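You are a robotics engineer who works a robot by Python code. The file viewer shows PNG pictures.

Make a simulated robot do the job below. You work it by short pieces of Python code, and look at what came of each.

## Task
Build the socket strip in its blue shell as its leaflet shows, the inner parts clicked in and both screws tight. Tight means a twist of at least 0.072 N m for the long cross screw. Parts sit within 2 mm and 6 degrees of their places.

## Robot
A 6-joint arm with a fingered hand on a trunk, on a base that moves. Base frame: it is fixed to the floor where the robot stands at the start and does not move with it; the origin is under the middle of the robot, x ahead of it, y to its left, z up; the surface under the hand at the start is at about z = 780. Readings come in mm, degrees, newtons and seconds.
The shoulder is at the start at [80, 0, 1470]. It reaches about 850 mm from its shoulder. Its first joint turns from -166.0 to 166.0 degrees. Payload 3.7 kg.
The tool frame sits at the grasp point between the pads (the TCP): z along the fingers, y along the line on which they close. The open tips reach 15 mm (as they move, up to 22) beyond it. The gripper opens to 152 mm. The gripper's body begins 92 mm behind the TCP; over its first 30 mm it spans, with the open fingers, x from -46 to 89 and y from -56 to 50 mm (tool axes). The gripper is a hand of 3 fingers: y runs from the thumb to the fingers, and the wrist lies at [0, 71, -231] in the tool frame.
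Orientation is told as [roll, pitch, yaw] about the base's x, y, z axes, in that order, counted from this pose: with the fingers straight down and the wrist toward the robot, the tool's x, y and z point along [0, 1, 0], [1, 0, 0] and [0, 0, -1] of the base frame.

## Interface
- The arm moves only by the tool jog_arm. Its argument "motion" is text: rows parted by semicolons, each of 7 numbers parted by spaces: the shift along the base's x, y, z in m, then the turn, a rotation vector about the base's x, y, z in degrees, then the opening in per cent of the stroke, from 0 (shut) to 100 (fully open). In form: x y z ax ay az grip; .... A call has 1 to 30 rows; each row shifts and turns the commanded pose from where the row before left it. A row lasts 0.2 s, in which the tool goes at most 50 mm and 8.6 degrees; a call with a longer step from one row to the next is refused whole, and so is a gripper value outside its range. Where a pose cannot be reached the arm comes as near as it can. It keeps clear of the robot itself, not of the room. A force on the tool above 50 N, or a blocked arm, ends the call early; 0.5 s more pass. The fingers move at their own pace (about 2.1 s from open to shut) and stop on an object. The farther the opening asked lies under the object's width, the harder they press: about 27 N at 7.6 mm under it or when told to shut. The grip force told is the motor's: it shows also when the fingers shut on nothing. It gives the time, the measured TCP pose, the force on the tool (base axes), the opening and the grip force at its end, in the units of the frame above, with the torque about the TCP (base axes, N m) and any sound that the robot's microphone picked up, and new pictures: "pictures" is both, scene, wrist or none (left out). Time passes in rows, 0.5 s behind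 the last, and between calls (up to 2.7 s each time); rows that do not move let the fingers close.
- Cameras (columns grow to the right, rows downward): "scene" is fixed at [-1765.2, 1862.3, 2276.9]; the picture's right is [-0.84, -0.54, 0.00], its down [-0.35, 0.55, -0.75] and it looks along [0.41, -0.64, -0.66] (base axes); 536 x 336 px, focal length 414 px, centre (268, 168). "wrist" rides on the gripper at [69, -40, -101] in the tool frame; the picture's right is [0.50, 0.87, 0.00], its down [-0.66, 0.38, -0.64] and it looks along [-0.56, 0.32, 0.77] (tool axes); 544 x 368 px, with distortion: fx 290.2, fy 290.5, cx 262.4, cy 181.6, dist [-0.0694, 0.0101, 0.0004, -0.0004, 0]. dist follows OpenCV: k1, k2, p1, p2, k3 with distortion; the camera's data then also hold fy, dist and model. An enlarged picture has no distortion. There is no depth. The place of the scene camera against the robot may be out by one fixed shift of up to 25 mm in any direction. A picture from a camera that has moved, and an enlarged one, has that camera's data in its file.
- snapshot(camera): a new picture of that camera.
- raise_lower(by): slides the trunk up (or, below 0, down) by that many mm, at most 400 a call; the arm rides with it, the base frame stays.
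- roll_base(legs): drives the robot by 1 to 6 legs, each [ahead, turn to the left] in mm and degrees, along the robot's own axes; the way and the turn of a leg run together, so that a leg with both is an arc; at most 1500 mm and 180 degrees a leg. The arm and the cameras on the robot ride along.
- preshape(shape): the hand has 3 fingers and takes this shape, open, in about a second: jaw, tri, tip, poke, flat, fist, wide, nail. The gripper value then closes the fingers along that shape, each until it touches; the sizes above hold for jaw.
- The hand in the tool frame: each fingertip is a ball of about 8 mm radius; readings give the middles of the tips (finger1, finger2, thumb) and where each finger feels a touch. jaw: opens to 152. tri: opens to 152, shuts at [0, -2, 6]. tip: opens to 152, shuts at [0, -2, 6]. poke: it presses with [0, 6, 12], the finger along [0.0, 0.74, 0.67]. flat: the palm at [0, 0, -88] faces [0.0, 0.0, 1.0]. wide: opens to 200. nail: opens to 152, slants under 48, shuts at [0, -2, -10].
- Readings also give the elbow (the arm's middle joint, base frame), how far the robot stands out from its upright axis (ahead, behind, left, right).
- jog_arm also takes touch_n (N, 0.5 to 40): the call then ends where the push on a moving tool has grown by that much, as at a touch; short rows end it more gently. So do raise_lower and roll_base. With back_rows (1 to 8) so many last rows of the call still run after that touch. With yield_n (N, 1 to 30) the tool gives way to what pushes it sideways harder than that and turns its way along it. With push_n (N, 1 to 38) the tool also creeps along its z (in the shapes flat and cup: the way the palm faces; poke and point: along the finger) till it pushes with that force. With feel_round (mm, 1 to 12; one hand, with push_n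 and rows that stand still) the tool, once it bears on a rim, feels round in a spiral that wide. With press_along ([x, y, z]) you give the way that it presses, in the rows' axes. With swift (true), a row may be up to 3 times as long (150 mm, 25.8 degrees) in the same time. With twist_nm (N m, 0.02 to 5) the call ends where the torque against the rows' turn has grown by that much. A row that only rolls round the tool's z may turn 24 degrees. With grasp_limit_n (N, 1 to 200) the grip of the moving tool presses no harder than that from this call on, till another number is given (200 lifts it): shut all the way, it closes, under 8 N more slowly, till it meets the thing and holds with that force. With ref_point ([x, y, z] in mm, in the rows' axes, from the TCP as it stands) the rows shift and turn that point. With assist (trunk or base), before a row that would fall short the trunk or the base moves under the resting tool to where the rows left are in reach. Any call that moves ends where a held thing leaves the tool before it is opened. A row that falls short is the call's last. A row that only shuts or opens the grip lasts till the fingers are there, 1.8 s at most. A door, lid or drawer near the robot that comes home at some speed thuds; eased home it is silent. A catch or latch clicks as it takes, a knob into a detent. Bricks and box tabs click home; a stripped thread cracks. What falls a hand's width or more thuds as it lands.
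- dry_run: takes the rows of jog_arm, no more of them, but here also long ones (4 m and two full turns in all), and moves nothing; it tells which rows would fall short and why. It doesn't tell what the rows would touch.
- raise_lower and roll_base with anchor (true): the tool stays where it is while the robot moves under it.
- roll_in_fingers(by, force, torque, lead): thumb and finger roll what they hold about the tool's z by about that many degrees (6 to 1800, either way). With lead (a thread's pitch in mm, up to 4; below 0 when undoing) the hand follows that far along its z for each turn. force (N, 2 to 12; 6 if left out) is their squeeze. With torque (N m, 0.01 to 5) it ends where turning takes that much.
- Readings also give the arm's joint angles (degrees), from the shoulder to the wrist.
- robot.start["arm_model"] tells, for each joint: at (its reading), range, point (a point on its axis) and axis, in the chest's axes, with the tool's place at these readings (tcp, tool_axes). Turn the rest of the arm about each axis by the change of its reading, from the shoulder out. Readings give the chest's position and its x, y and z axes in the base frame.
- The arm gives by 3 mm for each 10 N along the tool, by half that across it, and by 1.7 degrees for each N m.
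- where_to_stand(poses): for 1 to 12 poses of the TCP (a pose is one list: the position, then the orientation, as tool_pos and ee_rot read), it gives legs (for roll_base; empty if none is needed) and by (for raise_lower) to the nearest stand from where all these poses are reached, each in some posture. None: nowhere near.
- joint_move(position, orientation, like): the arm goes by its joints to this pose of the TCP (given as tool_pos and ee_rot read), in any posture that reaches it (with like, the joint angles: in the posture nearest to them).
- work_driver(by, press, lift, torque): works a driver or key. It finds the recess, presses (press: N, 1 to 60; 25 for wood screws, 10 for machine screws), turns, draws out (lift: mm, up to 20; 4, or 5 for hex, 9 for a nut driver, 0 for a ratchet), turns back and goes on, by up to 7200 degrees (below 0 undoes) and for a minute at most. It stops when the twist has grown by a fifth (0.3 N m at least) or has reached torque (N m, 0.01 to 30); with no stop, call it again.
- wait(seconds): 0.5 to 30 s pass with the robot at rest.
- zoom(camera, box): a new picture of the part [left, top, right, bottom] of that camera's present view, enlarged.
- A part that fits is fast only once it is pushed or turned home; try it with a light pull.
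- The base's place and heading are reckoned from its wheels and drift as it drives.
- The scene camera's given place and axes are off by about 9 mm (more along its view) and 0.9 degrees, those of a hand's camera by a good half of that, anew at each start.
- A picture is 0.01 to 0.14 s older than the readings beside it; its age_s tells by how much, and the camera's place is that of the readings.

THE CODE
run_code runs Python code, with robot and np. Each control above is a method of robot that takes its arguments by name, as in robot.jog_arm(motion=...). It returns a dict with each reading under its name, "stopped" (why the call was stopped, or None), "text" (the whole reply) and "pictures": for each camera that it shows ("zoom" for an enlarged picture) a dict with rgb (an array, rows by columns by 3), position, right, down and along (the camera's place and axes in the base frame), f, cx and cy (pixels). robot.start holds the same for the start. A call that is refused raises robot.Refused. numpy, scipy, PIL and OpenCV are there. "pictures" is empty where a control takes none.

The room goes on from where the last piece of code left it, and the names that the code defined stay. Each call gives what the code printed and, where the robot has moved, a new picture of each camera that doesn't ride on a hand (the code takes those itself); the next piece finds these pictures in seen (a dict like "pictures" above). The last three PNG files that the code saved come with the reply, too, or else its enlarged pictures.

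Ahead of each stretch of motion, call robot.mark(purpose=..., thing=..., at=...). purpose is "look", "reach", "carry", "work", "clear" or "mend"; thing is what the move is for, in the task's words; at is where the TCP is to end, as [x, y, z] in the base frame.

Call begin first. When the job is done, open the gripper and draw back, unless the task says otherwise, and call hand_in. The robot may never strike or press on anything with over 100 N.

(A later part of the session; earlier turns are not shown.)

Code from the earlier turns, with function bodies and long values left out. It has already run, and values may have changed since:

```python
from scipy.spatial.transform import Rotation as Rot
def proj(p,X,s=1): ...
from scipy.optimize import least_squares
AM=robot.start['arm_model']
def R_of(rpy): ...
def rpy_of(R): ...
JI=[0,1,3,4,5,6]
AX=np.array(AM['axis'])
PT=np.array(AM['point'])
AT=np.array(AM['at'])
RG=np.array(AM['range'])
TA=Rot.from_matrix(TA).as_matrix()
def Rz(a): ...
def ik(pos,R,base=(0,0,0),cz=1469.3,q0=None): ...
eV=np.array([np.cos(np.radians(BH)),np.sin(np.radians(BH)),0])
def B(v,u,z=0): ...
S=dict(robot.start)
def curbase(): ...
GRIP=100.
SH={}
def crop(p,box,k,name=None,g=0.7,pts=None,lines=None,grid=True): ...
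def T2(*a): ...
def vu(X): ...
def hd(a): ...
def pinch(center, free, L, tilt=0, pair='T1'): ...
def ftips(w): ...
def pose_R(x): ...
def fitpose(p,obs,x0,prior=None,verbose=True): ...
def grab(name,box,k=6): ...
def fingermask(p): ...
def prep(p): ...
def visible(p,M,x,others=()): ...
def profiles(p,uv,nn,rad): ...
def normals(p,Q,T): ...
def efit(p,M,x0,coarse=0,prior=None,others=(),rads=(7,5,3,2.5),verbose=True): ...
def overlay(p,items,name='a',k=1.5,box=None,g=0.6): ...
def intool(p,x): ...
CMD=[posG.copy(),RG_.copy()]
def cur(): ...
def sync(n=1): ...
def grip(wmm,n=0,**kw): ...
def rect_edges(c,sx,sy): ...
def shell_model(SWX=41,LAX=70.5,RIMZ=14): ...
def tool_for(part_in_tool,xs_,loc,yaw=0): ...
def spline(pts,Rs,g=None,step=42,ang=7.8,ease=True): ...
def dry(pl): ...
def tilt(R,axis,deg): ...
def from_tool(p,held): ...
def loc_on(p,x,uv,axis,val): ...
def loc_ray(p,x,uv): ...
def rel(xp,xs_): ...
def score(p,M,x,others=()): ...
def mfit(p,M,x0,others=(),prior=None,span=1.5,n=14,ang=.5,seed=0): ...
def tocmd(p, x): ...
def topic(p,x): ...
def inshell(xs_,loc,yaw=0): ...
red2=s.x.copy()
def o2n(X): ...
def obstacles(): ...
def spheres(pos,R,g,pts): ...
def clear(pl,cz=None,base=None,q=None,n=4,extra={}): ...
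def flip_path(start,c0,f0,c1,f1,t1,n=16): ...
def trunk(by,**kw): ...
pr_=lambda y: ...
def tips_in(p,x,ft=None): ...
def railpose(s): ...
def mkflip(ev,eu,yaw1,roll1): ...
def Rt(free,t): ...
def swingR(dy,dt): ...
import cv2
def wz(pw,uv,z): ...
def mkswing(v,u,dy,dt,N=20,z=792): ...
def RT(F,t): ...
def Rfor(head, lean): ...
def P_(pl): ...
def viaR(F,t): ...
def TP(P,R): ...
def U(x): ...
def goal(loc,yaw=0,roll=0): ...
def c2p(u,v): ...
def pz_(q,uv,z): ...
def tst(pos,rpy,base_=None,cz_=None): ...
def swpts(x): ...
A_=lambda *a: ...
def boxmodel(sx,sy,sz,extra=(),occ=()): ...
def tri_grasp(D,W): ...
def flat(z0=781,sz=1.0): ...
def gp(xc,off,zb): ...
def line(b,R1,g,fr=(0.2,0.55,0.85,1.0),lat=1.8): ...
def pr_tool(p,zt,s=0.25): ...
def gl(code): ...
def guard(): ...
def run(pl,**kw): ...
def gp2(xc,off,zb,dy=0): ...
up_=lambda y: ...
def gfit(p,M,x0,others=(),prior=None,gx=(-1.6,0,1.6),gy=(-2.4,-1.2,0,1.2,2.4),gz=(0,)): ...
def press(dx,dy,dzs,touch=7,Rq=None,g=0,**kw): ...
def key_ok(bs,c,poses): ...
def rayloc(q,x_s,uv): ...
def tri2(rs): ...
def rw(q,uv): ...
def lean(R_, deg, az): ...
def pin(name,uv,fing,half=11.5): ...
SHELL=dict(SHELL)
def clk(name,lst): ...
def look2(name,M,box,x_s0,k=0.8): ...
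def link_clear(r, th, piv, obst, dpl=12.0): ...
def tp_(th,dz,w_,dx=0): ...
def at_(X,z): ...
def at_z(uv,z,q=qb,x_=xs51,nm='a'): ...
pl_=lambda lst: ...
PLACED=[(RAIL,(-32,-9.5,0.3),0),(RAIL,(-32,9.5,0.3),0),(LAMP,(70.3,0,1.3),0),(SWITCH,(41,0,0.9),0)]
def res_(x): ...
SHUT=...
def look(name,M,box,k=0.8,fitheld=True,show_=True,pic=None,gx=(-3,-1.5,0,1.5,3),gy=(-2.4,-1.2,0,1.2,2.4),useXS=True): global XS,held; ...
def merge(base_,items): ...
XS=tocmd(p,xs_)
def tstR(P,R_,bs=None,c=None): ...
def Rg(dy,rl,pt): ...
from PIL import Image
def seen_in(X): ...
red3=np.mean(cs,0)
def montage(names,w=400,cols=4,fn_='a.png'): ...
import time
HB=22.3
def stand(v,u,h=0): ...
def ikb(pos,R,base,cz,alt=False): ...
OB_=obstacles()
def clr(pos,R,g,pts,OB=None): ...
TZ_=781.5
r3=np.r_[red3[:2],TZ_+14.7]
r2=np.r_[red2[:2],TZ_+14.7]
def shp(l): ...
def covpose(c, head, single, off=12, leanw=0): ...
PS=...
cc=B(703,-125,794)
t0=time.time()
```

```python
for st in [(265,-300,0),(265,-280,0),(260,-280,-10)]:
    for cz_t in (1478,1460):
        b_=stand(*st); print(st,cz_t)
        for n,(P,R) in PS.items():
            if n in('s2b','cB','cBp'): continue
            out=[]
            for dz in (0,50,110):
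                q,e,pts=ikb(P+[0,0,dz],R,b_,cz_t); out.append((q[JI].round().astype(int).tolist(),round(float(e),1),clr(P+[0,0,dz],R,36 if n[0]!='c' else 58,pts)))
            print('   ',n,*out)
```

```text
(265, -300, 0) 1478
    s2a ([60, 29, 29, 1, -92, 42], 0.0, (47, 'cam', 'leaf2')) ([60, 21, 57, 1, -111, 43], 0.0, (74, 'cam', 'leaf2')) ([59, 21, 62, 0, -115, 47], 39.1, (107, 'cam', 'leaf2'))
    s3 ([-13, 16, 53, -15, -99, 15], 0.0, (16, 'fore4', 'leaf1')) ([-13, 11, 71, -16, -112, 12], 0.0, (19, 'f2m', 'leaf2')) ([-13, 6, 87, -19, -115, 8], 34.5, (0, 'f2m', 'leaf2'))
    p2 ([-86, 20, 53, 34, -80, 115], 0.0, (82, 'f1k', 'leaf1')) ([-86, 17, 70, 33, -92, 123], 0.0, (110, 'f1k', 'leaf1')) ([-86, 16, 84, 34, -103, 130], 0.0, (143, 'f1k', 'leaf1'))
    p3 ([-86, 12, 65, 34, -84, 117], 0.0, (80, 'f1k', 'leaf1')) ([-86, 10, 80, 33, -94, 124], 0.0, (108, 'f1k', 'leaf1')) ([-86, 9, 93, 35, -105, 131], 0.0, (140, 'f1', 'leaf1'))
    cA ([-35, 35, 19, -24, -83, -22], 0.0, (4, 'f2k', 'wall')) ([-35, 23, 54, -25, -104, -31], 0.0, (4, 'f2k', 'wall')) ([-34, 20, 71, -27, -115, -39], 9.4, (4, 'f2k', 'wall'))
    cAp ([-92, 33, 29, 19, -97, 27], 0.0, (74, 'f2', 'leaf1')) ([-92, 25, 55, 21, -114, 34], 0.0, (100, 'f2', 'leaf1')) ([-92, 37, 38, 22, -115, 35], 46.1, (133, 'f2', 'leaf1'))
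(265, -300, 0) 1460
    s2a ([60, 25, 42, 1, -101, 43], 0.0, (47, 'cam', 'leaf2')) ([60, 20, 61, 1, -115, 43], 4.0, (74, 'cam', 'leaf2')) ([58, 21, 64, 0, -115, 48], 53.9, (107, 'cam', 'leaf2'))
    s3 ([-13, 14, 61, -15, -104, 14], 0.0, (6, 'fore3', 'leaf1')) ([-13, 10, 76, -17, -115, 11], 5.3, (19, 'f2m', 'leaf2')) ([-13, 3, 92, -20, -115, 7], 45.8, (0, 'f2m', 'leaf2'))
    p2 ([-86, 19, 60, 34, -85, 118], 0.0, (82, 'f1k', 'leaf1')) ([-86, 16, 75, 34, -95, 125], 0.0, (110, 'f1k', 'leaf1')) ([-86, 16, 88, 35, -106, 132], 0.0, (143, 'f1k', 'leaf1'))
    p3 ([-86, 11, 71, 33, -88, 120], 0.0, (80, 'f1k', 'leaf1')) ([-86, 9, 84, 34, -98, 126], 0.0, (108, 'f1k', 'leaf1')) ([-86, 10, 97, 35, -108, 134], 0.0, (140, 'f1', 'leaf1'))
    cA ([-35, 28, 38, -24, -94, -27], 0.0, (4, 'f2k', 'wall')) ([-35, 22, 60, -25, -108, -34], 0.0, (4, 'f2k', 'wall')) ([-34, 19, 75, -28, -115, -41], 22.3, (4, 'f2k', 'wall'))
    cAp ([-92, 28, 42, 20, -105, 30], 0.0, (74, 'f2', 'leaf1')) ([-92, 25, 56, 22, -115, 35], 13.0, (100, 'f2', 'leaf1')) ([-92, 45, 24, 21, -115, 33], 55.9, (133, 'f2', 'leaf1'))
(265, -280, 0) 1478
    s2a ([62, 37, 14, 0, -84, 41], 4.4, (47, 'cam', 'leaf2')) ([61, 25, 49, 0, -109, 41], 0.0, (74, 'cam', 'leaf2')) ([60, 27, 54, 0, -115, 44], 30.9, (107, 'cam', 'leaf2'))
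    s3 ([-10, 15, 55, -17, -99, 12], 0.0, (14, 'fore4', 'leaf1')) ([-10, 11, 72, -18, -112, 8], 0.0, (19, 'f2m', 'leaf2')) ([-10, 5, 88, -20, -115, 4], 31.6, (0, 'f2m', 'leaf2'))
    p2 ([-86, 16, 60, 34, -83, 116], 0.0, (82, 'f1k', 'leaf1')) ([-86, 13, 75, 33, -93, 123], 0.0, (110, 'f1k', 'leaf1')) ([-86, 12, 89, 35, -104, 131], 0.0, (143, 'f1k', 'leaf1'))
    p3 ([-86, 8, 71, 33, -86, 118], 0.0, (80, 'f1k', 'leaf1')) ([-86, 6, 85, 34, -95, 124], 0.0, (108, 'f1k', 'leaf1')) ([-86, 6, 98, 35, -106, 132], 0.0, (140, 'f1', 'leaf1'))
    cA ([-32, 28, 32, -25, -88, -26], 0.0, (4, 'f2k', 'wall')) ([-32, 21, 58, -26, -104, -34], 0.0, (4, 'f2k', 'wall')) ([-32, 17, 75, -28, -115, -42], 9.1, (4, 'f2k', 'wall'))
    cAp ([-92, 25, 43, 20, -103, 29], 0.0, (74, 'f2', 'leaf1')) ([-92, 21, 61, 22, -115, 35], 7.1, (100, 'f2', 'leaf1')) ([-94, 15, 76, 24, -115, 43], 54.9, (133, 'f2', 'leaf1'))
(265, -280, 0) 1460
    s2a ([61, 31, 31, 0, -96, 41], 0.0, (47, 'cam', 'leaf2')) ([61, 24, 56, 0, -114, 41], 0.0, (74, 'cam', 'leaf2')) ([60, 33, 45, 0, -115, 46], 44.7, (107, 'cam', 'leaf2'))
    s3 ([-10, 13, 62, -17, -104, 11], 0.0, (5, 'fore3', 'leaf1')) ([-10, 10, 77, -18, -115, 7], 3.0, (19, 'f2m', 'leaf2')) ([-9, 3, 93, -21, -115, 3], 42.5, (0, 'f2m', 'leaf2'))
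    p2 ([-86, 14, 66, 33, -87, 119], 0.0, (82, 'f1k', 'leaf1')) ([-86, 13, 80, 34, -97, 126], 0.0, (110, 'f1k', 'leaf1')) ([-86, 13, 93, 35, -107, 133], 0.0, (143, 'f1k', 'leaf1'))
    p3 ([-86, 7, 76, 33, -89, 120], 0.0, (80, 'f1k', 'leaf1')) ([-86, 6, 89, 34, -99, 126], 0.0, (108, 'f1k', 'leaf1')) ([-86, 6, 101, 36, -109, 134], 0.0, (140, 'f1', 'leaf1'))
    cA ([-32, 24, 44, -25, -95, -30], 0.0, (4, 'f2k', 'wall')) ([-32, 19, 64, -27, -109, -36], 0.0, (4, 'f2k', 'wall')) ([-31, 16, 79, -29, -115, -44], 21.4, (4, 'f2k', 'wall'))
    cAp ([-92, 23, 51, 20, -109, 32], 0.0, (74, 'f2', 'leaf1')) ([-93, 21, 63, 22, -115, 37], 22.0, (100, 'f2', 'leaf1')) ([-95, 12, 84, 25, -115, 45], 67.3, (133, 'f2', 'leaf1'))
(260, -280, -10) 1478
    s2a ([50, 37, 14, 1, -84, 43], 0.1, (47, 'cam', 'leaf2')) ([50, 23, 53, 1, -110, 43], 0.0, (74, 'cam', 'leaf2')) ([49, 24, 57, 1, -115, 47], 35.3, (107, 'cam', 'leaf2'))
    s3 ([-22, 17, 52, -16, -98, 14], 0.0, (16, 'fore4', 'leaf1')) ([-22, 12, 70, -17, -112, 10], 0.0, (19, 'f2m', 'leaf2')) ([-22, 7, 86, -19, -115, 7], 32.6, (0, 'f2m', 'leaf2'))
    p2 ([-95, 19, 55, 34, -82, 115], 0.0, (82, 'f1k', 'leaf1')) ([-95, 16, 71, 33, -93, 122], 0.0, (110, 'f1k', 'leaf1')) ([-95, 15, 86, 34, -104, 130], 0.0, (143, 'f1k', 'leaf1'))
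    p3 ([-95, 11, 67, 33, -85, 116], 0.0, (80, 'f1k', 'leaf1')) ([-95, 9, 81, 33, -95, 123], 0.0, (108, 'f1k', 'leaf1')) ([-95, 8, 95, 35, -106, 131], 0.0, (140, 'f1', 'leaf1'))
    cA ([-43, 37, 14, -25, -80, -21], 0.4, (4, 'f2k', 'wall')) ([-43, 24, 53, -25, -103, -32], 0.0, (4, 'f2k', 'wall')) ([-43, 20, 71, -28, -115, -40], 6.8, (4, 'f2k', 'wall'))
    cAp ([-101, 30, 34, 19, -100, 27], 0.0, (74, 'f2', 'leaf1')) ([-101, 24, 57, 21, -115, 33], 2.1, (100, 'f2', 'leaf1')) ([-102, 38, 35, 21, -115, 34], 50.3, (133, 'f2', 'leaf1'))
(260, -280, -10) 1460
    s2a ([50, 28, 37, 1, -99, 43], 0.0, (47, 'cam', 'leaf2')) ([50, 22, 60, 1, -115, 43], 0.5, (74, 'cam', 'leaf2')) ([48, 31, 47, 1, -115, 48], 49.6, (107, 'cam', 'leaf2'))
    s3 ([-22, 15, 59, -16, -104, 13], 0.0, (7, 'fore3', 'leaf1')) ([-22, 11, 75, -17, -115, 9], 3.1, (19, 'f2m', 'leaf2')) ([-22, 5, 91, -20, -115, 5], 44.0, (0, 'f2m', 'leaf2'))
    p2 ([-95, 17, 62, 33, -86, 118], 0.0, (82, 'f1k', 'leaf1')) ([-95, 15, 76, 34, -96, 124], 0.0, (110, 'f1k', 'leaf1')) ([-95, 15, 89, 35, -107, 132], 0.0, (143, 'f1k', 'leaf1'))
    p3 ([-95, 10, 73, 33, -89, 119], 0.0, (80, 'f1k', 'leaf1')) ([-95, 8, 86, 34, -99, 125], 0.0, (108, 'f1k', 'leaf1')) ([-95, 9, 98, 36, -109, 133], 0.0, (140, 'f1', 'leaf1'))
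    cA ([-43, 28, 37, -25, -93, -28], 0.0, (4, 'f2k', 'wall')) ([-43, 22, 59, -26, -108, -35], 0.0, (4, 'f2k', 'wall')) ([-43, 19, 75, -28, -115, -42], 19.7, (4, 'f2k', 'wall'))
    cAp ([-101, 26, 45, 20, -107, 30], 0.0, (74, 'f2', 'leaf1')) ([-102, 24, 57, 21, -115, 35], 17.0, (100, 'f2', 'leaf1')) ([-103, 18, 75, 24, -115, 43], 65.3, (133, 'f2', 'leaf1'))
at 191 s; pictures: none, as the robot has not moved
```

```python
b0,cz0=curbase(); print(b0,cz0)
PS['p2b']=pinch(shp([-32,0,32]),113.3,27,25,'T1')
for cz_t in (1478,1420,1390,1370,1350):
    print(cz_t)
    for n in ('s2b','p2','p2b'):
        P,R=PS[n]; out=[]
        for dz in (0,40):
            q,e,pts=ikb(P+[0,0,dz],R,b0,cz_t); out.append((q[JI].round().astype(int).tolist(),round(float(e),1),clr(P+[0,0,dz],R,36,pts)))
        print('   ',n,*out)
for st in [(150,-280,0),(170,-280,0),(130,-270,-10)]:
    b_=stand(*st); print(st)
    for n in ('s2a','s2b','p2','p2b'):
        P,R=PS[n]; out=[]
        for dz in (0,40):
            q,e,pts=ikb(P+[0,0,dz],R,b_,1478); out.append((q[JI].round().astype(int).tolist(),round(float(e),1),clr(P+[0,0,dz],R,36,pts)))
        print('   ',n,*out)
```

```text
(np.float64(110.24426), np.float64(-62.686339999999994), np.float64(-19.931707893698672)) 1478.2
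1478
    s2b ([16, 40, 14, -21, -15, -115], 55.5, (86, 'f2', 'leaf2')) ([17, 44, 14, -11, -19, -126], 32.1, (105, 'f2', 'leaf2'))
    p2 ([-89, 9, 70, 23, -104, 84], 0.0, (82, 'f1k', 'leaf1')) ([-89, 7, 81, 24, -113, 88], 0.0, (104, 'f1', 'leaf1'))
    p2b ([-91, -19, 99, -28, -57, -84], 0.0, (80, 'thk', 'leaf1')) ([-91, -21, 109, -26, -64, -88], 0.0, (102, 'thk', 'leaf1'))
1420
    s2b ([17, 45, 14, -8, -22, -129], 22.4, (86, 'f2', 'leaf2')) ([17, 49, 14, -3, -28, -134], 2.9, (105, 'f2', 'leaf2'))
    p2 ([-89, 6, 86, 24, -115, 90], 5.8, (82, 'f1k', 'leaf1')) ([-91, 3, 95, 24, -115, 95], 34.1, (104, 'f1', 'leaf1'))
    p2b ([-91, -22, 113, -25, -68, -90], 0.0, (80, 'thk', 'leaf1')) ([-91, -22, 122, -24, -76, -93], 0.0, (102, 'thk', 'leaf1'))
1390
    s2b ([17, 48, 14, -4, -27, -133], 7.5, (86, 'f2', 'leaf2')) ([17, 41, 37, -2, -45, -136], 0.0, (105, 'f2', 'leaf2'))
    p2 ([-91, 4, 93, 24, -115, 94], 27.2, (82, 'f1k', 'leaf1')) ([-92, 1, 103, 24, -115, 98], 54.1, (104, 'f1', 'leaf1'))
    p2b ([-91, -22, 120, -24, -74, -92], 0.0, (80, 'thk', 'leaf1')) ([-91, -21, 128, -23, -82, -96], 0.0, (102, 'thk', 'leaf1'))
1370
    s2b ([17, 46, 23, -2, -35, -136], 0.0, (86, 'f2', 'leaf2')) ([17, 39, 46, -1, -51, -136], 0.0, (105, 'f2', 'leaf2'))
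    p2 ([-91, 2, 98, 24, -115, 96], 40.9, (82, 'f1k', 'leaf1')) ([-93, -1, 108, 24, -115, 100], 66.8, (104, 'f1', 'leaf1'))
    p2b ([-91, -22, 124, -24, -78, -94], 0.0, (80, 'thk', 'leaf1')) ([-91, -21, 132, -23, -86, -98], 0.0, (102, 'thk', 'leaf1'))
1350
    s2b ([17, 41, 37, -2, -45, -136], 0.0, (86, 'f2', 'leaf2')) ([17, 38, 52, -1, -57, -136], 0.0, (105, 'f2', 'leaf2'))
    p2 ([-92, 1, 103, 24, -115, 98], 54.1, (82, 'f1k', 'leaf1')) ([-94, -3, 114, 24, -115, 102], 79.2, (104, 'f1', 'leaf1'))
    p2b ([-91, -21, 128, -23, -82, -96], 0.0, (80, 'thk', 'leaf1')) ([-91, -19, 136, -23, -91, -100], 0.0, (102, 'thk', 'leaf1'))
(150, -280, 0)
    s2a ([50, 40, 14, 7, -80, 48], 36.2, (47, 'cam', 'leaf2')) ([50, 44, 14, 7, -87, 50], 17.7, (68, 'cam', 'leaf2'))
    s2b ([62, 13, 57, 0, -36, -140], 0.0, (86, 'f2', 'leaf2')) ([62, 10, 71, 0, -47, -140], 0.0, (105, 'f2', 'leaf2'))
    p2 ([-69, 21, 51, 30, -89, 101], 0.0, (82, 'f1k', 'leaf1')) ([-69, 18, 66, 31, -98, 107], 0.0, (104, 'f1', 'leaf1'))
    p2b ([-86, -5, 87, -34, -78, -51], 0.0, (80, 'thk', 'leaf1')) ([-86, -7, 97, -34, -85, -56], 0.0, (102, 'thk', 'leaf1'))
(170, -280, 0)
    s2a ([52, 40, 14, 6, -81, 47], 29.8, (47, 'cam', 'leaf2')) ([51, 43, 14, 6, -88, 49], 11.2, (68, 'cam', 'leaf2'))
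    s2b ([65, 11, 60, 3, -37, -144], 0.0, (86, 'f2', 'leaf2')) ([65, 8, 73, 3, -47, -144], 0.0, (105, 'f2', 'leaf2'))
    p2 ([-72, 20, 54, 31, -88, 104], 0.0, (82, 'f1k', 'leaf1')) ([-72, 17, 68, 31, -97, 109], 0.0, (104, 'f1', 'leaf1'))
    p2b ([-90, -6, 87, -34, -80, -48], 0.0, (80, 'thk', 'leaf1')) ([-90, -7, 97, -34, -88, -53], 0.0, (102, 'thk', 'leaf1'))
(130, -270, -10)
    s2a ([38, 41, 14, 8, -79, 50], 41.8, (47, 'cam', 'leaf2')) ([37, 44, 14, 8, -86, 51], 23.5, (68, 'cam', 'leaf2'))
    s2b ([49, 15, 54, -3, -35, -134], 0.0, (86, 'f2', 'leaf2')) ([49, 11, 69, -2, -46, -135], 0.0, (105, 'f2', 'leaf2'))
    p2 ([-77, 24, 46, 30, -88, 98], 0.0, (82, 'f1k', 'leaf1')) ([-77, 21, 62, 30, -98, 104], 0.0, (104, 'f1', 'leaf1'))
    p2b ([-91, -4, 86, -34, -75, -55], 0.0, (80, 'thk', 'leaf1')) ([-91, -6, 96, -33, -83, -60], 0.0, (102, 'thk', 'leaf1'))
at 191 s; pictures: none, as the robot has not moved
```

```python
AXN=np.array([AX[i]/np.linalg.norm(AX[i]) for i in JI]); PTN=np.array([PT[i] for i in JI]); ATN=np.array(AT)[JI]; RGN=RG[JI]
def fkv(Q,base,cz):
    Q=np.atleast_2d(Q);N=len(Q);Rb=Rz(base[2]);tb=np.array([base[0],base[1],cz])+Rb@np.array([-2.6,0,0])
    R=np.tile(Rb,(N,1,1));t=np.tile(tb,(N,1));pts=[]
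    for i in range(6):
        pts.append(R@PTN[i]+t)
        Ri=Rot.from_rotvec(np.radians(Q[:,i]-ATN[i])[:,None]*AXN[i]).as_matrix()
        t=t+np.einsum('nij,nj->ni',R,PTN[i]-Ri@PTN[i]);R=R@Ri
    return R@np.array(AM['tcp'])+t,R@TA,np.stack(pts,1)
def hand_sph(w,extra=()):
    L=spheres(np.zeros(3),np.eye(3),w/1.52,None)+list(extra)
    return [l[0] for l in L],np.array([l[1] for l in L],float),np.array([l[2] for l in L],float)
def all_sph(P,R,pts,HS):
    nm,c,r_=HS; X=P[:,None]+np.einsum('nij,kj->nki',R,c)
    arm=[pts[:,2]+(pts[:,4]-pts[:,2])*i/6 for i in range(1,6)]+[pts[:,2]]+[pts[:,1]+(pts[:,2]-pts[:,1])*i/4 for i in (2,3)]
    return nm+['fore%d'%i for i in range(1,6)]+['elbow','up2','up3'],np.concatenate([X,np.stack(arm,1)],1),np.r_[r_,[43]*5,58,52,52]
def dists(X,r_,base,OB):
    out={}
    for on,(a,e1,e2,l1,l2) in OB.items():
        d=X-a;x=np.clip(d@e1,0,l1);y=np.clip(d@e2,0,l2);dd=np.linalg.norm(d-x[...,None]*e1-y[...,None]*e2,axis=-1)
        if on=='wall': n=np.cross(e1,e2);n*=-np.sign(n@eV);dd=d@n
        out[on]=dd-r_
    Lb=(X-np.array([base[0],base[1],0]))@Rz(base[2]); dx=Lb[...,0]+60;dy=np.abs(Lb[...,1])-125
    out['column']=np.where((dx<0)&(dy<0),np.maximum(dx,dy),np.hypot(np.maximum(dx,0),np.maximum(dy,0)))-r_
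    out['table']=X[...,2]-781.5-r_
    return out
def qof(pos,R,base,cz,seed=None):
    q,e,_=ikb(pos,R,base,cz) if seed is None else ik(pos,R,base,cz,np.insert(np.array(seed,float),2,0) if len(seed)==6 else seed)
    if e>.5: print('IK ERR',round(e,1),q[JI].round())
    return q[JI]
def optpath(qa,qb,base,cz,w=50,N=20,marg=30,hmin=55,maxtilt=35,init=None,OB=None,extra=(),wj=1.,jm=4,verbose=True):
    OB=OB or obstacles();HS=hand_sph(w,extra)
    s=np.linspace(0,1,N+1)[:,None]
    if init is None: Q0=qa+(qb-qa)*s
    else:
        W_=np.array([qa]+list(init)+[qb]);Q0=np.stack([np.interp(s[:,0],np.linspace(0,1,len(W_)),W_[:,j]) for j in range(6)],1)
    def ends(q):
        P,R,pts=fkv(q,base,cz);nm,X,r_=all_sph(P,R,pts,HS);return dists(X,r_,base,OB),P[0]
    (Da,Pa_),(Db,Pb_)=ends(qa),ends(qb)
    def res(x):
        Q=np.vstack([qa,x.reshape(-1,6),qb]);Qf=np.empty((2*N+1,6));Qf[::2]=Q;Qf[1::2]=(Q[1:]+Q[:-1])/2
        P,R,pts=fkv(Qf,base,cz);nm,X,r_=all_sph(P,R,pts,HS);Dd=dists(X,r_,base,OB);o=[]
        da=np.linalg.norm(P-Pa_,axis=1)[:,None];db=np.linalg.norm(P-Pb_,axis=1)[:,None]
        for on,d in Dd.items():
            m={'table':hmin,'column':15}.get(on,marg);k=1.0 if on=='table' else .15
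            m=np.minimum(m,np.minimum(Da[on]+k*da*.9,Db[on]+k*db*.9))
            o.append(np.sqrt((np.maximum(m-d,0)**2).sum(1)+1e-9)*3)
        o.append(np.maximum(np.degrees(np.arccos(np.clip(-R[:,2,2],-1,1)))-maxtilt,0)*3)
        o.append((np.maximum(RGN[:,0]+jm-Q,0)+np.maximum(Q-RGN[:,1]+jm,0)).ravel()*10);o.append(np.maximum(20-Q[:,2],0)*3)
        o.append(np.diff(Q,axis=0).ravel()*wj);o.append(np.diff(Q,2,axis=0).ravel()*wj*2);Pw=P[::2];o.append(np.diff(Pw,axis=0).ravel()*.3);o.append(np.diff(Pw,2,axis=0).ravel()*.6)
        o.append(np.diff(R[::2],axis=0).ravel()*50)
        return np.concatenate(o)
    so=least_squares(res,Q0[1:-1].ravel(),max_nfev=60,diff_step=None,x_scale=10.)
    Q=np.vstack([qa,so.x.reshape(-1,6),qb])
    if verbose: print('cost',round(so.cost)); qreport(Q,base,cz,w,OB,extra)
    return Q
def qreport(Q,base,cz,w,OB=None,extra=(),every=2):
    OB=OB or obstacles();P,R,pts=fkv(Q,base,cz);nm,X,r_=all_sph(P,R,pts,hand_sph(w,extra));Dd=dists(X,r_,base,OB)
    for i in list(range(0,len(Q)-1,every))+[len(Q)-1]:
        print(' ',vu(P[i]).round().astype(int).tolist(),rpy_of(R[i]).round().astype(int).tolist(),Q[i].round().astype(int).tolist(),{k:(int(d[i].min()),nm[d[i].argmin()]) for k,d in Dd.items() if d[i].min()<(45 if k!='table' else 70)})
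def q2rows(Q,base,cz,g0,g1,Pa=None,Ra=None,Pb=None,Rb=None,step=44,ang=8.0,ease=(True,True),gs=(0,1)):
    from scipy.interpolate import CubicSpline
    ts=np.linspace(0,1,601);QQ=CubicSpline(np.linspace(0,1,len(Q)),Q,bc_type='natural')(ts);P,R,_=fkv(QQ,base,cz);RR=Rot.from_matrix(R)
    c=np.r_[0,np.cumsum(np.maximum(np.linalg.norm(np.diff(P,axis=0),axis=1)/step,np.degrees((RR[1:]*RR[:-1].inv()).magnitude())/ang))]
    n=int(np.ceil(c[-1]+.5*sum(ease)));wts=np.ones(n)
    if ease[0]: wts[0]=.5
    if ease[1]: wts[-1]=.5
    cc=np.r_[0,np.cumsum(wts)];cc*=c[-1]/cc[-1];tt=np.interp(cc,c,ts)
    P,R,_=fkv(CubicSpline(np.linspace(0,1,len(Q)),Q,bc_type='natural')(tt),base,cz)
    out=[(P[k],R[k],g0+(g1-g0)*np.clip((k/n-gs[0])/(gs[1]-gs[0]),0,1)) for k in range(n+1)]
    return out
# release pose
Rrel,Prel=tp_(25,40,49)[1],tp_(25,40,49)[0]
qa_=qof(Prel,Rrel,b0,cz0,S['joint angles']); print(qa_.round())
P2,R2=PS['s2b']; DZ=118
qb_=qof(P2+[0,0,DZ+40],R2,b0,cz0); print(qb_.round())
t0=time.time(); Q=optpath(qa_,qb_,b0,cz0,w=50); print(time.time()-t0)
```

```text
[ -94.   11.   75.   23. -106.   92.]
[  17.   39.   49.   -1.  -54. -136.]
cost 4108
  [308, 59, 867] [-21, -15, -6] [-94, 11, 75, 23, -106, 92] {'table': (62, 'th')}
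  [348, -9, 862] [-15, -17, 2] [-83, 2, 86, 15, -110, 71] {'table': (55, 'th')}
  [376, -78, 862] [-12, -20, 9] [-69, -5, 94, 7, -111, 47] {'leaf1': (44, 'f1'), 'table': (54, 'th')}
  [390, -145, 864] [-11, -22, 18] [-54, -9, 99, -3, -111, 22] {'leaf1': (34, 'f1'), 'table': (56, 'th')}
  [396, -212, 870] [-11, -22, 27] [-38, -10, 101, -12, -108, -4] {'leaf1': (33, 'f1'), 'table': (61, 'th')}
  [402, -278, 878] [-12, -22, 36] [-23, -8, 101, -18, -103, -30] {'leaf1': (29, 'f2')}
  [417, -345, 888] [-13, -22, 49] [-10, -2, 97, -21, -96, -54] {'leaf1': (31, 'f1')}
  [437, -415, 899] [-14, -22, 63] [0, 7, 89, -20, -86, -76] {}
  [455, -484, 916] [-17, -21, 79] [8, 17, 77, -16, -76, -97] {}
  [468, -551, 938] [-20, -18, 95] [13, 28, 64, -9, -65, -117] {}
  [476, -614, 965] [-22, -12, 110] [17, 39, 49, -1, -54, -136] {}
11.873180627822876
at 191 s; pictures: none, as the robot has not moved
```

```python
pl=P_([tp_(5,0,31),tp_(11,0,31),tp_(17,0,34.2),tp_(23,0,37.4),tp_(25,0,40.6),tp_(25,.5,43.8),tp_(25,1.5,47),tp_(25,4,50.2),tp_(25,12,50.2),tp_(25,26,50.2),tp_(25,40,50.2)])
robot.mark(purpose='clear',thing='shutter 1',at=pl[-1][0].round().tolist())
r=run(pl)
p=grab('h76s',[150,40,400,330]); im=Image.fromarray(p['rgb']); im.thumbnail((1200,1000)); im.save('a.png')
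```

```text
{'stopped': None, 'time_s': 194.3, 'tool_pos': [263.9, 171.7, 867.0], 'ee_rot': [-21.0, -14.5, -6.5], 'force': [0.5, -0.2, 0.1], 'ft_torque': [0.01, 0.0, 0.01], 'grip_width': 49.1, 'grip_force': 0.0, 'joint angles': [-93.0, 10.5, 0.0, 75.3, 23.7, -106.6, 92.1]}
   fingertips: [[28.9, 15.1, 6.0], [-27.8, 16.5, 6.3], [-0.8, -34.2, 6.8]]
   joints allow a turn about the tool's z of: [80.0, -20.0]
  reading-cmd vuz [ 1.59 -0.02 -0.26]
h76s (1794, 1554, 3) 18 tiles axes spread 0.0
at 194 s; pictures: scene, a.png
```

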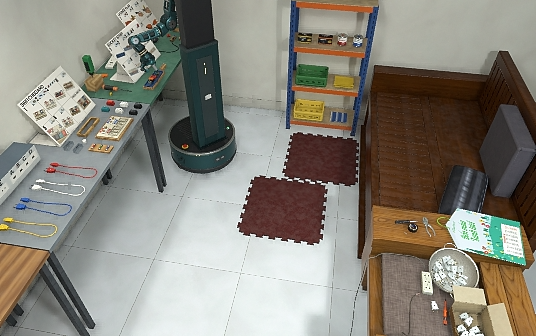

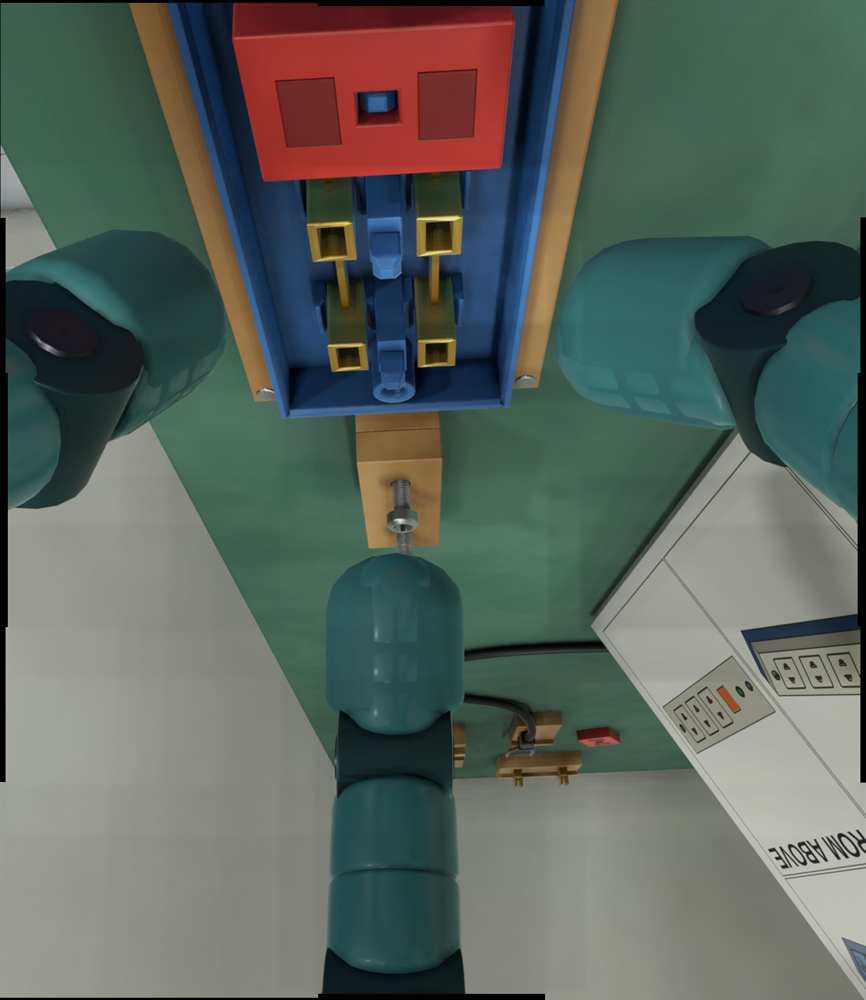

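```python
x_s=topic(p,np.array(XS)); xh=inshell(x_s,(5.7,0,17.1))
xh=U(mfit(p,SHUT,xh,n=6))
F0=merge(SHELL,PLACED[:4])
x_s=gfit(p,F0,x_s,others=[(SHUT,xh)],prior=lambda y: np.array([y[4]/0.15,y[5]/0.3]))
rel(xh,x_s); overlay(p,[(SHUT,xh),(F0,x_s)],'a',.9,box=(250,0,1250,950)); print(tocmd(p,x_s))
qa_=qof(CMD[0],CMD[1],b0,cz0,S['joint angles'])
Q=optpath(qa_,qb_,b0,cz0,w=50,hmin=75,init=list(Q[1:-1]))
pl=q2rows(Q,b0,cz0,GRIP,33); pl[0]=(CMD[0].copy(),CMD[1].copy(),GRIP); print(len(pl)); dry(pl)
```

```text
scores [5.04, 3.91, 3.54, 3.47, 2.7, 1.79]
fit [256.34, 182.47, 810.54, 113.57, -0.13, -0.08] n 301 / 301 rms 0.64 sd [0.06, 0.12, 0.13, 0.17, 0.24, 0.16]
scores [4.02, 3.95, 3.87, 3.27, 2.74, 2.49, 1.95, 1.9]
fit [258.66, 177.05, 793.42, 113.38, -0.04, -0.41] n 1558 / 1620 rms 0.76 sd [0.04, 0.09, 0.08, 0.02, 0.07, 0.04]
part in shell: xyz [6.02, -0.03, 17.08] rot xyz [-0.09, 0.33, 0.19]
[259.53 176.98 793.08 113.79  -0.26  -0.1 ]
cost 4484
  [308, 59, 867] [-21, -15, -6] [-94, 11, 75, 23, -106, 92] {'table': (62, 'th')}
  [362, 11, 886] [-12, -18, -3] [-83, 4, 90, 17, -111, 75] {}
  [393, -56, 884] [-7, -22, 4] [-70, -4, 99, 9, -111, 52] {'leaf1': (43, 'f1')}
  [407, -129, 885] [-7, -25, 13] [-56, -8, 103, 1, -111, 26] {'leaf1': (32, 'f1')}
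  [412, -201, 888] [-9, -26, 23] [-39, -10, 105, -8, -109, -1] {'leaf1': (30, 'f1')}
  [415, -273, 895] [-11, -26, 33] [-23, -8, 105, -15, -105, -27] {'leaf1': (29, 'f2')}
  [425, -343, 902] [-13, -25, 46] [-9, -2, 100, -19, -97, -52] {'leaf1': (31, 'f1')}
  [443, -414, 911] [-15, -24, 62] [1, 7, 91, -18, -88, -75] {}
  [458, -484, 923] [-18, -22, 78] [8, 17, 79, -14, -77, -96] {}
  [469, -551, 942] [-20, -18, 95] [14, 28, 65, -8, -66, -116] {}
  [476, -614, 965] [-22, -12, 110] [17, 39, 49, -1, -54, -136] {}
20
every row is in reach
at 194 s; pictures: scene, a.png
```

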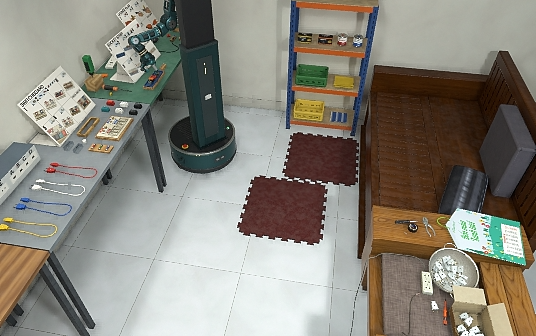

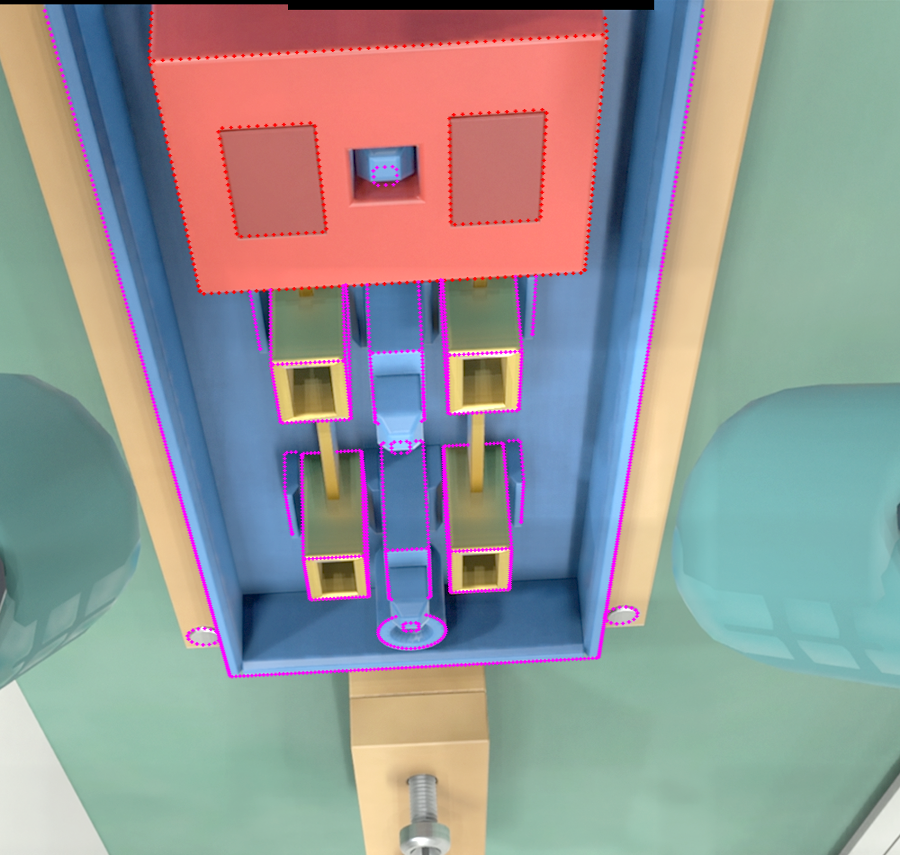

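```python
robot.mark(purpose='reach',thing='shutter 2',at=P2.round().tolist())
r=run(pl)
if not r['stopped']:
    r=trunk(-DZ)
p=grab('h77s',[150,20,400,260]); im=Image.fromarray(p['rgb']); im.thumbnail((1200,1000)); im.save('a.png')
sn=robot.snapshot(camera='wrist'); Image.fromarray(sn['pictures']['wrist']['rgb']).resize((1088,736)).save('b.png')
```

```text
{'stopped': None, 'time_s': 198.8, 'tool_pos': [673.8, -386.4, 964.2], 'ee_rot': [-22.1, -12.3, 109.3], 'force': [-0.1, 0.1, 0.7], 'ft_torque': [-0.01, -0.02, 0.0], 'grip_width': 49.4, 'grip_force': 0.1, 'joint angles': [17.4, 39.4, 0.0, 47.7, -1.5, -53.2, -136.0]}
   fingertips: [[29.4, 17.1, 5.8], [-29.0, 17.0, 6.2], [0.2, -34.2, 7.4]]
   joints allow a turn about the tool's z of: [30.0, -20.0]
  reading-cmd vuz [ 0.99  0.54 -0.68]
{'stopped': None, 'time_s': 200.8, 'tool_pos': [673.9, -386.9, 846.7], 'ee_rot': [-22.1, -12.3, 109.2], 'force': [-0.5, -0.4, 0.1], 'ft_torque': [0.01, -0.06, 0.01], 'grip_width': 49.4, 'grip_force': 0.1, 'joint angles': [17.4, 39.4, 0.0, 47.8, -1.5, -53.3, -135.9]}
   fingertips: [[29.4, 17.1, 5.8], [-29.0, 17.0, 6.2], [0.2, -34.2, 7.4]]
  chest dz -118.5 reading-cmd [ 0.89  0.04 -0.18]
h77s (1486, 1566, 3) 15 tiles axes spread 0.0
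at 201 s; pictures: scene, a.png, b.png
```

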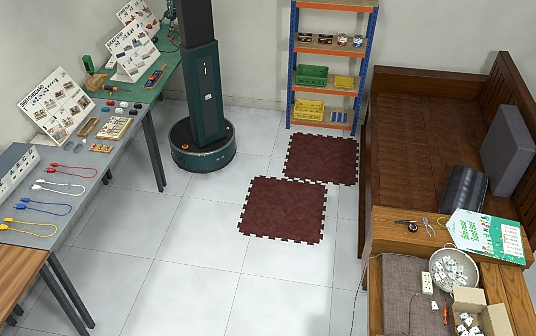

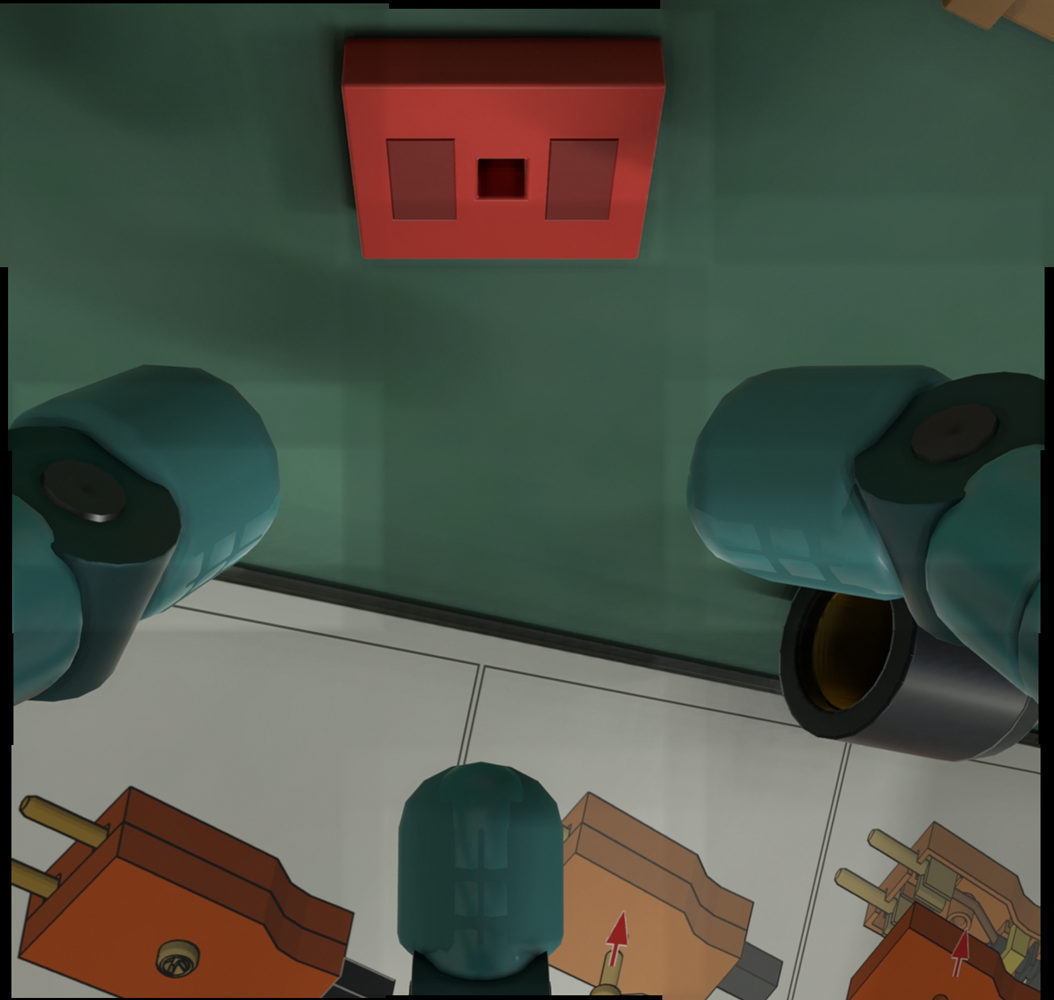

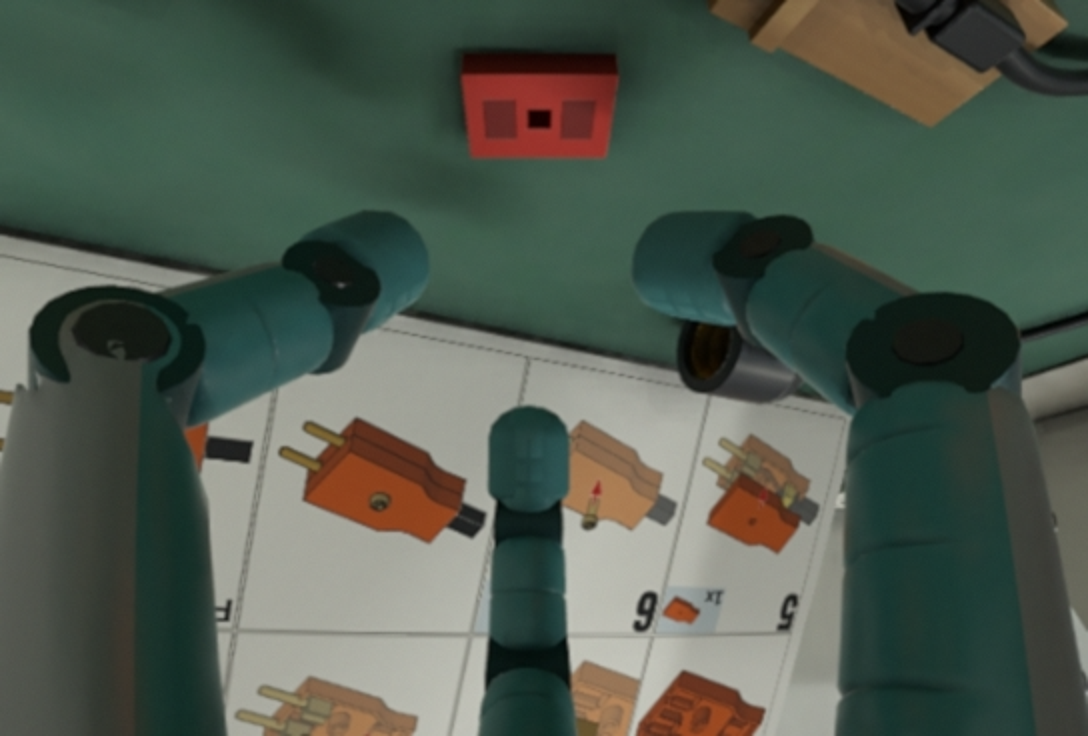

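```python
crop(p,(0,0,1566,1486),1000/1486,'a')
obs=clk('a',[((13,18,8),(342,85)),((13,-18,8),(665,86)),((-13,-18,8),(638,258)),((-13,18,8),(362,258)),((13,18,0),(346,40)),((13,-18,0),(661,38))])
best=None
for sg in (1,-1):
    ob=[(o[0]*A_(1,sg,1),o[1]) for o in obs]
    x=fitpose(p,ob,np.r_[red2[:2],781.5,227.2,0,0],prior=lambda y:np.array([y[4],y[5]])*3)
    e=np.abs(proj(p,np.array([o[0] for o in ob])@pose_R(x).T+x[:3])-np.array([o[1] for o in ob])).max()
    if best is None or e<best[0]: best=(e,x)
xc=U(mfit(p,SHUT,best[1],prior=lambda y:np.array([y[4]/.3,y[5]/.3]),n=6,span=.7)); overlay(p,[(SHUT,xc)],'a',1.5,box=(400,0,1100,500))
xc_=tocmd(p,xc); print(xc_, p['tp'],CMD[0])
```

```text
pose [666.32, -392.87, 781.02, 227.14, -0.09, -0.32] rms 1.59 max 4.5
pose [658.0, -401.8, 792.65, 407.18, -0.0, 93.15] rms 76.22 max 279.4
scores [5.77, 5.77, 5.75, 5.75, 5.75, 5.65]
fit [666.11, -393.21, 781.55, 227.2, -0.09, -0.34] n 365 / 365 rms 0.38 sd [0.08, 0.09, 0.13, 0.15, 0.19, 0.14]
[ 665.22 -393.16  780.2  -132.36   -0.24   -0.55] [ 673.74 -387.46  848.27] [ 673.09 -387.28  846.88]
at 201 s; pictures: a.png
```

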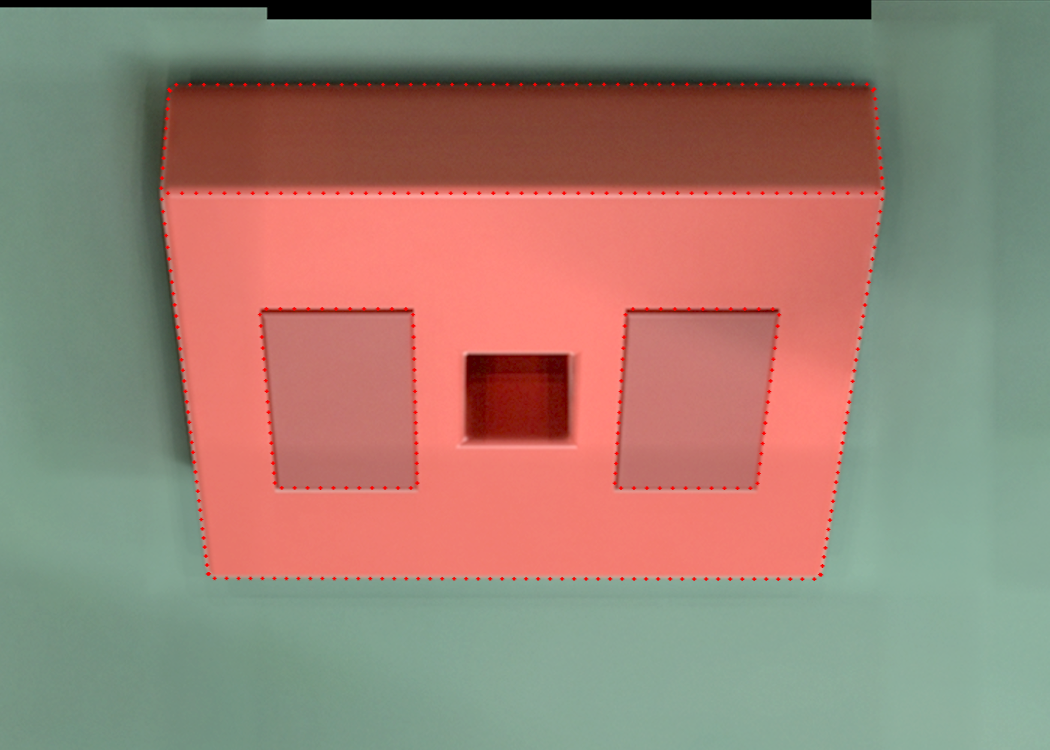

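```python
def sgrasp(xc_,t=25,zb=14.7,dx=0):
    return pinch(xc_[:3]+hd(xc_[3])*dx+A_(0,0,zb),xc_[3]+180,27,t,'T1')
Pg,Rg_=sgrasp(xc_)
pl=line(Pg,Rg_,GRIP,fr=(0.25,0.6,0.88,1.0)); dry(pl)
r=run(pl)
p=grab('h78s',[170,90,370,240]); x=topic(p,xc_)
xc=U(mfit(p,SHUT,x,prior=lambda y:np.array([y[4]/.3,y[5]/.3]),n=6,span=.7)); overlay(p,[(SHUT,xc)],'a',.9)
print(tocmd(p,xc)); print(tips_in(p,xc,np.array(S['fingertips']))); print(tips_in(p,xc,ftips(33.6)))
```

```text
every row is in reach
{'stopped': None, 'time_s': 201.8, 'tool_pos': [671.8, -386.8, 805.8], 'ee_rot': [-22.0, -12.4, 109.7], 'force': [0.3, 0.3, -0.2], 'ft_torque': [0.01, -0.03, 0.01], 'grip_width': 49.4, 'grip_force': 0.1, 'joint angles': [17.6, 43.9, 0.0, 29.1, -1.2, -39.3, -136.4]}
   fingertips: [[29.4, 17.1, 5.8], [-29.0, 17.0, 6.2], [0.2, -34.2, 7.4]]
   joints allow a turn about the tool's z of: [10.0, -20.0]
  reading-cmd vuz [ 0.63 -0.35  0.21]
h78s (913, 1219, 3) 9 tiles axes spread 0.0
scores [4.85, 4.85, 4.85, 4.83, 4.83, 4.18]
fit [666.55, -393.69, 779.78, -132.83, 0.01, -0.29] n 365 / 365 rms 0.52 sd [0.08, 0.08, 0.08, 0.15, 0.14, 0.12]
[ 666.2  -393.07  780.48 -132.45    0.07   -0.47]
Traceback (most recent call last):
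  File "code220", line 8, in <module>
    print(tocmd(p,xc)); print(tips_in(p,xc,np.array(S['fingertips']))); print(tips_in(p,xc,ftips(33.6)))
                              ~~~~~~~^^^^^^^^^^^^^^^^^^^^^^^^^^^^^^^^
  File "code74", line 5, in tips_in
    return ((tips(p['tp'],R_of(p['rpy']),ft)-x[:3])@pose_R(x)).round(1)
             ~~~~^^^^^^^^^^^^^^^^^^^^^^^^^^^
TypeError: 'numpy.ndarray' object is not callable
at 202 s; pictures: scene, a.png
```

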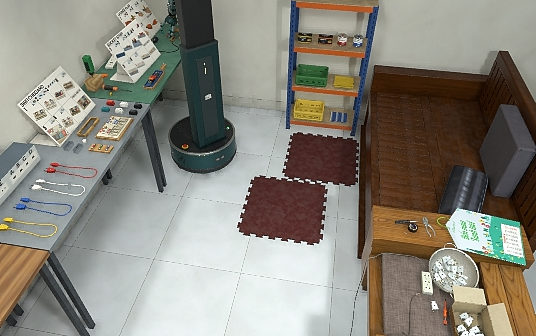

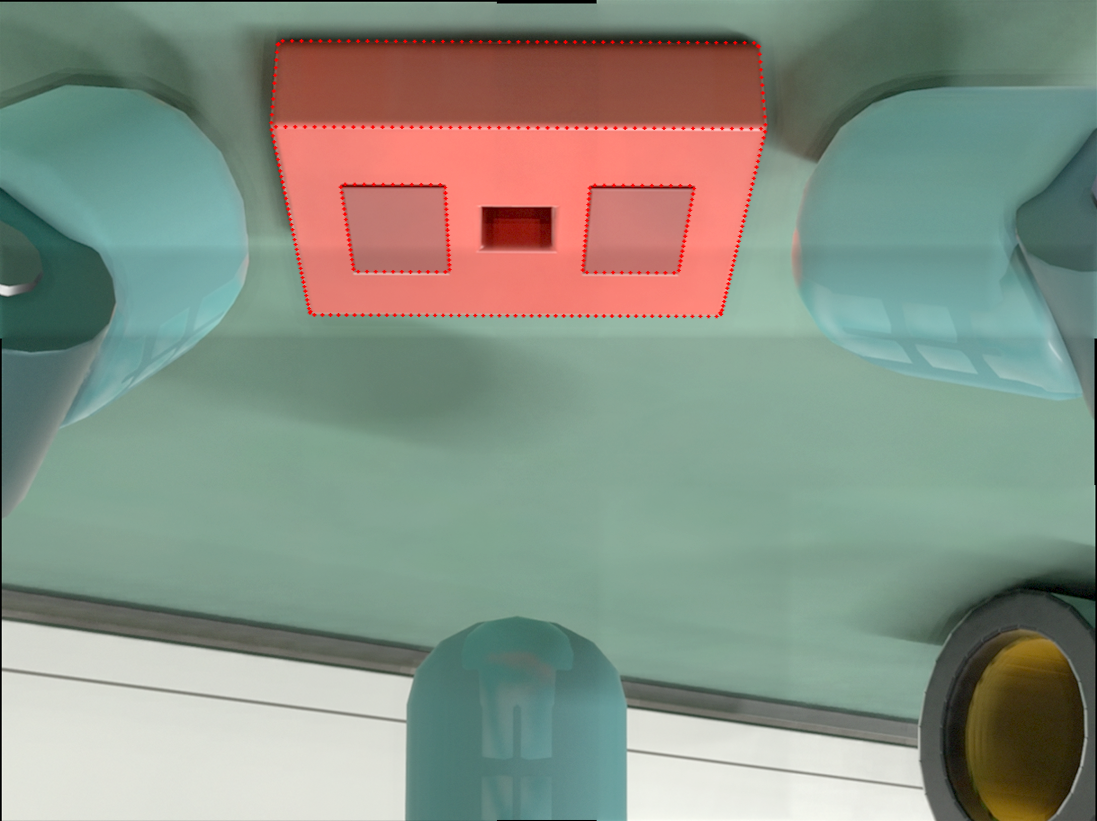

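```python
def tips(p_,R_,ft=None): return np.array(p_)+np.array(S['fingertips'] if ft is None else ft)@R_.T
print(tips_in(p,xc,np.array(S['fingertips']))); print(tips_in(p,xc,ftips(33.6)))
xc_=tocmd(p,xc)
r=run(P_([(CMD[0].copy(),CMD[1].copy(),0)]*2),grasp_limit_n=7)
p=grab('h79s',[170,90,370,240]); x=topic(p,xc_)
xc=U(mfit(p,SHUT,x,n=8,span=1)); overlay(p,[(SHUT,xc)],'a',.9)
print(tocmd(p,xc)); print(tips_in(p,xc,np.array(S['fingertips']))); print('touch',S['touch'])
```

```text
[[  5.  -30.2  12.7]
 [-40.8  -0.9  34. ]
 [  4.6  28.9  11. ]]
[[  0.9 -22.1  14.5]
 [-32.7  -0.7  30.4]
 [  0.8  20.8  14.4]]
{'stopped': None, 'time_s': 203.1, 'tool_pos': [673.0, -386.5, 806.5], 'ee_rot': [-22.1, -12.3, 109.7], 'force': [0.0, 1.5, 2.2], 'ft_torque': [-0.02, 0.03, 0.01], 'grip_width': 20.8, 'grip_force': 0.1, 'joint angles': [17.6, 44.2, 0.0, 28.7, -1.4, -39.1, -136.3]}
   mean force: [0.1, 0.06, 1.52]
   fingertips: [[22.5, 12.8, 7.1], [-13.1, 7.1, 7.0], [0.5, -20.4, 7.2]]
   touch: [[24.2, 9.2, 14.4], -, [3.8, -21.5, 14.9]]
   joints allow a turn about the tool's z of: [10.0, -20.0]
  reading-cmd vuz [ 1.85 -0.52  0.91]
h79s (913, 1219, 3) 9 tiles axes spread 0.0
scores [3.29, 3.19, 2.91, 2.8, 2.66, 2.64]
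fit [669.54, -391.77, 780.44, -131.31, 1.03, 0.22] n 192 / 293 rms 0.61 sd [0.23, 0.27, 0.23, 0.78, 0.64, 0.19]
[ 668.03 -391.56  778.48 -130.94    0.97    0.01]
[[  2.6 -23.2  15.5]
 [-22.1   0.4  27.1]
 [  1.4  16.7  15.8]]
touch [[24.2, 9.2, 14.4], None, [3.8, -21.5, 14.9]]
at 203 s; pictures: scene, a.png
```

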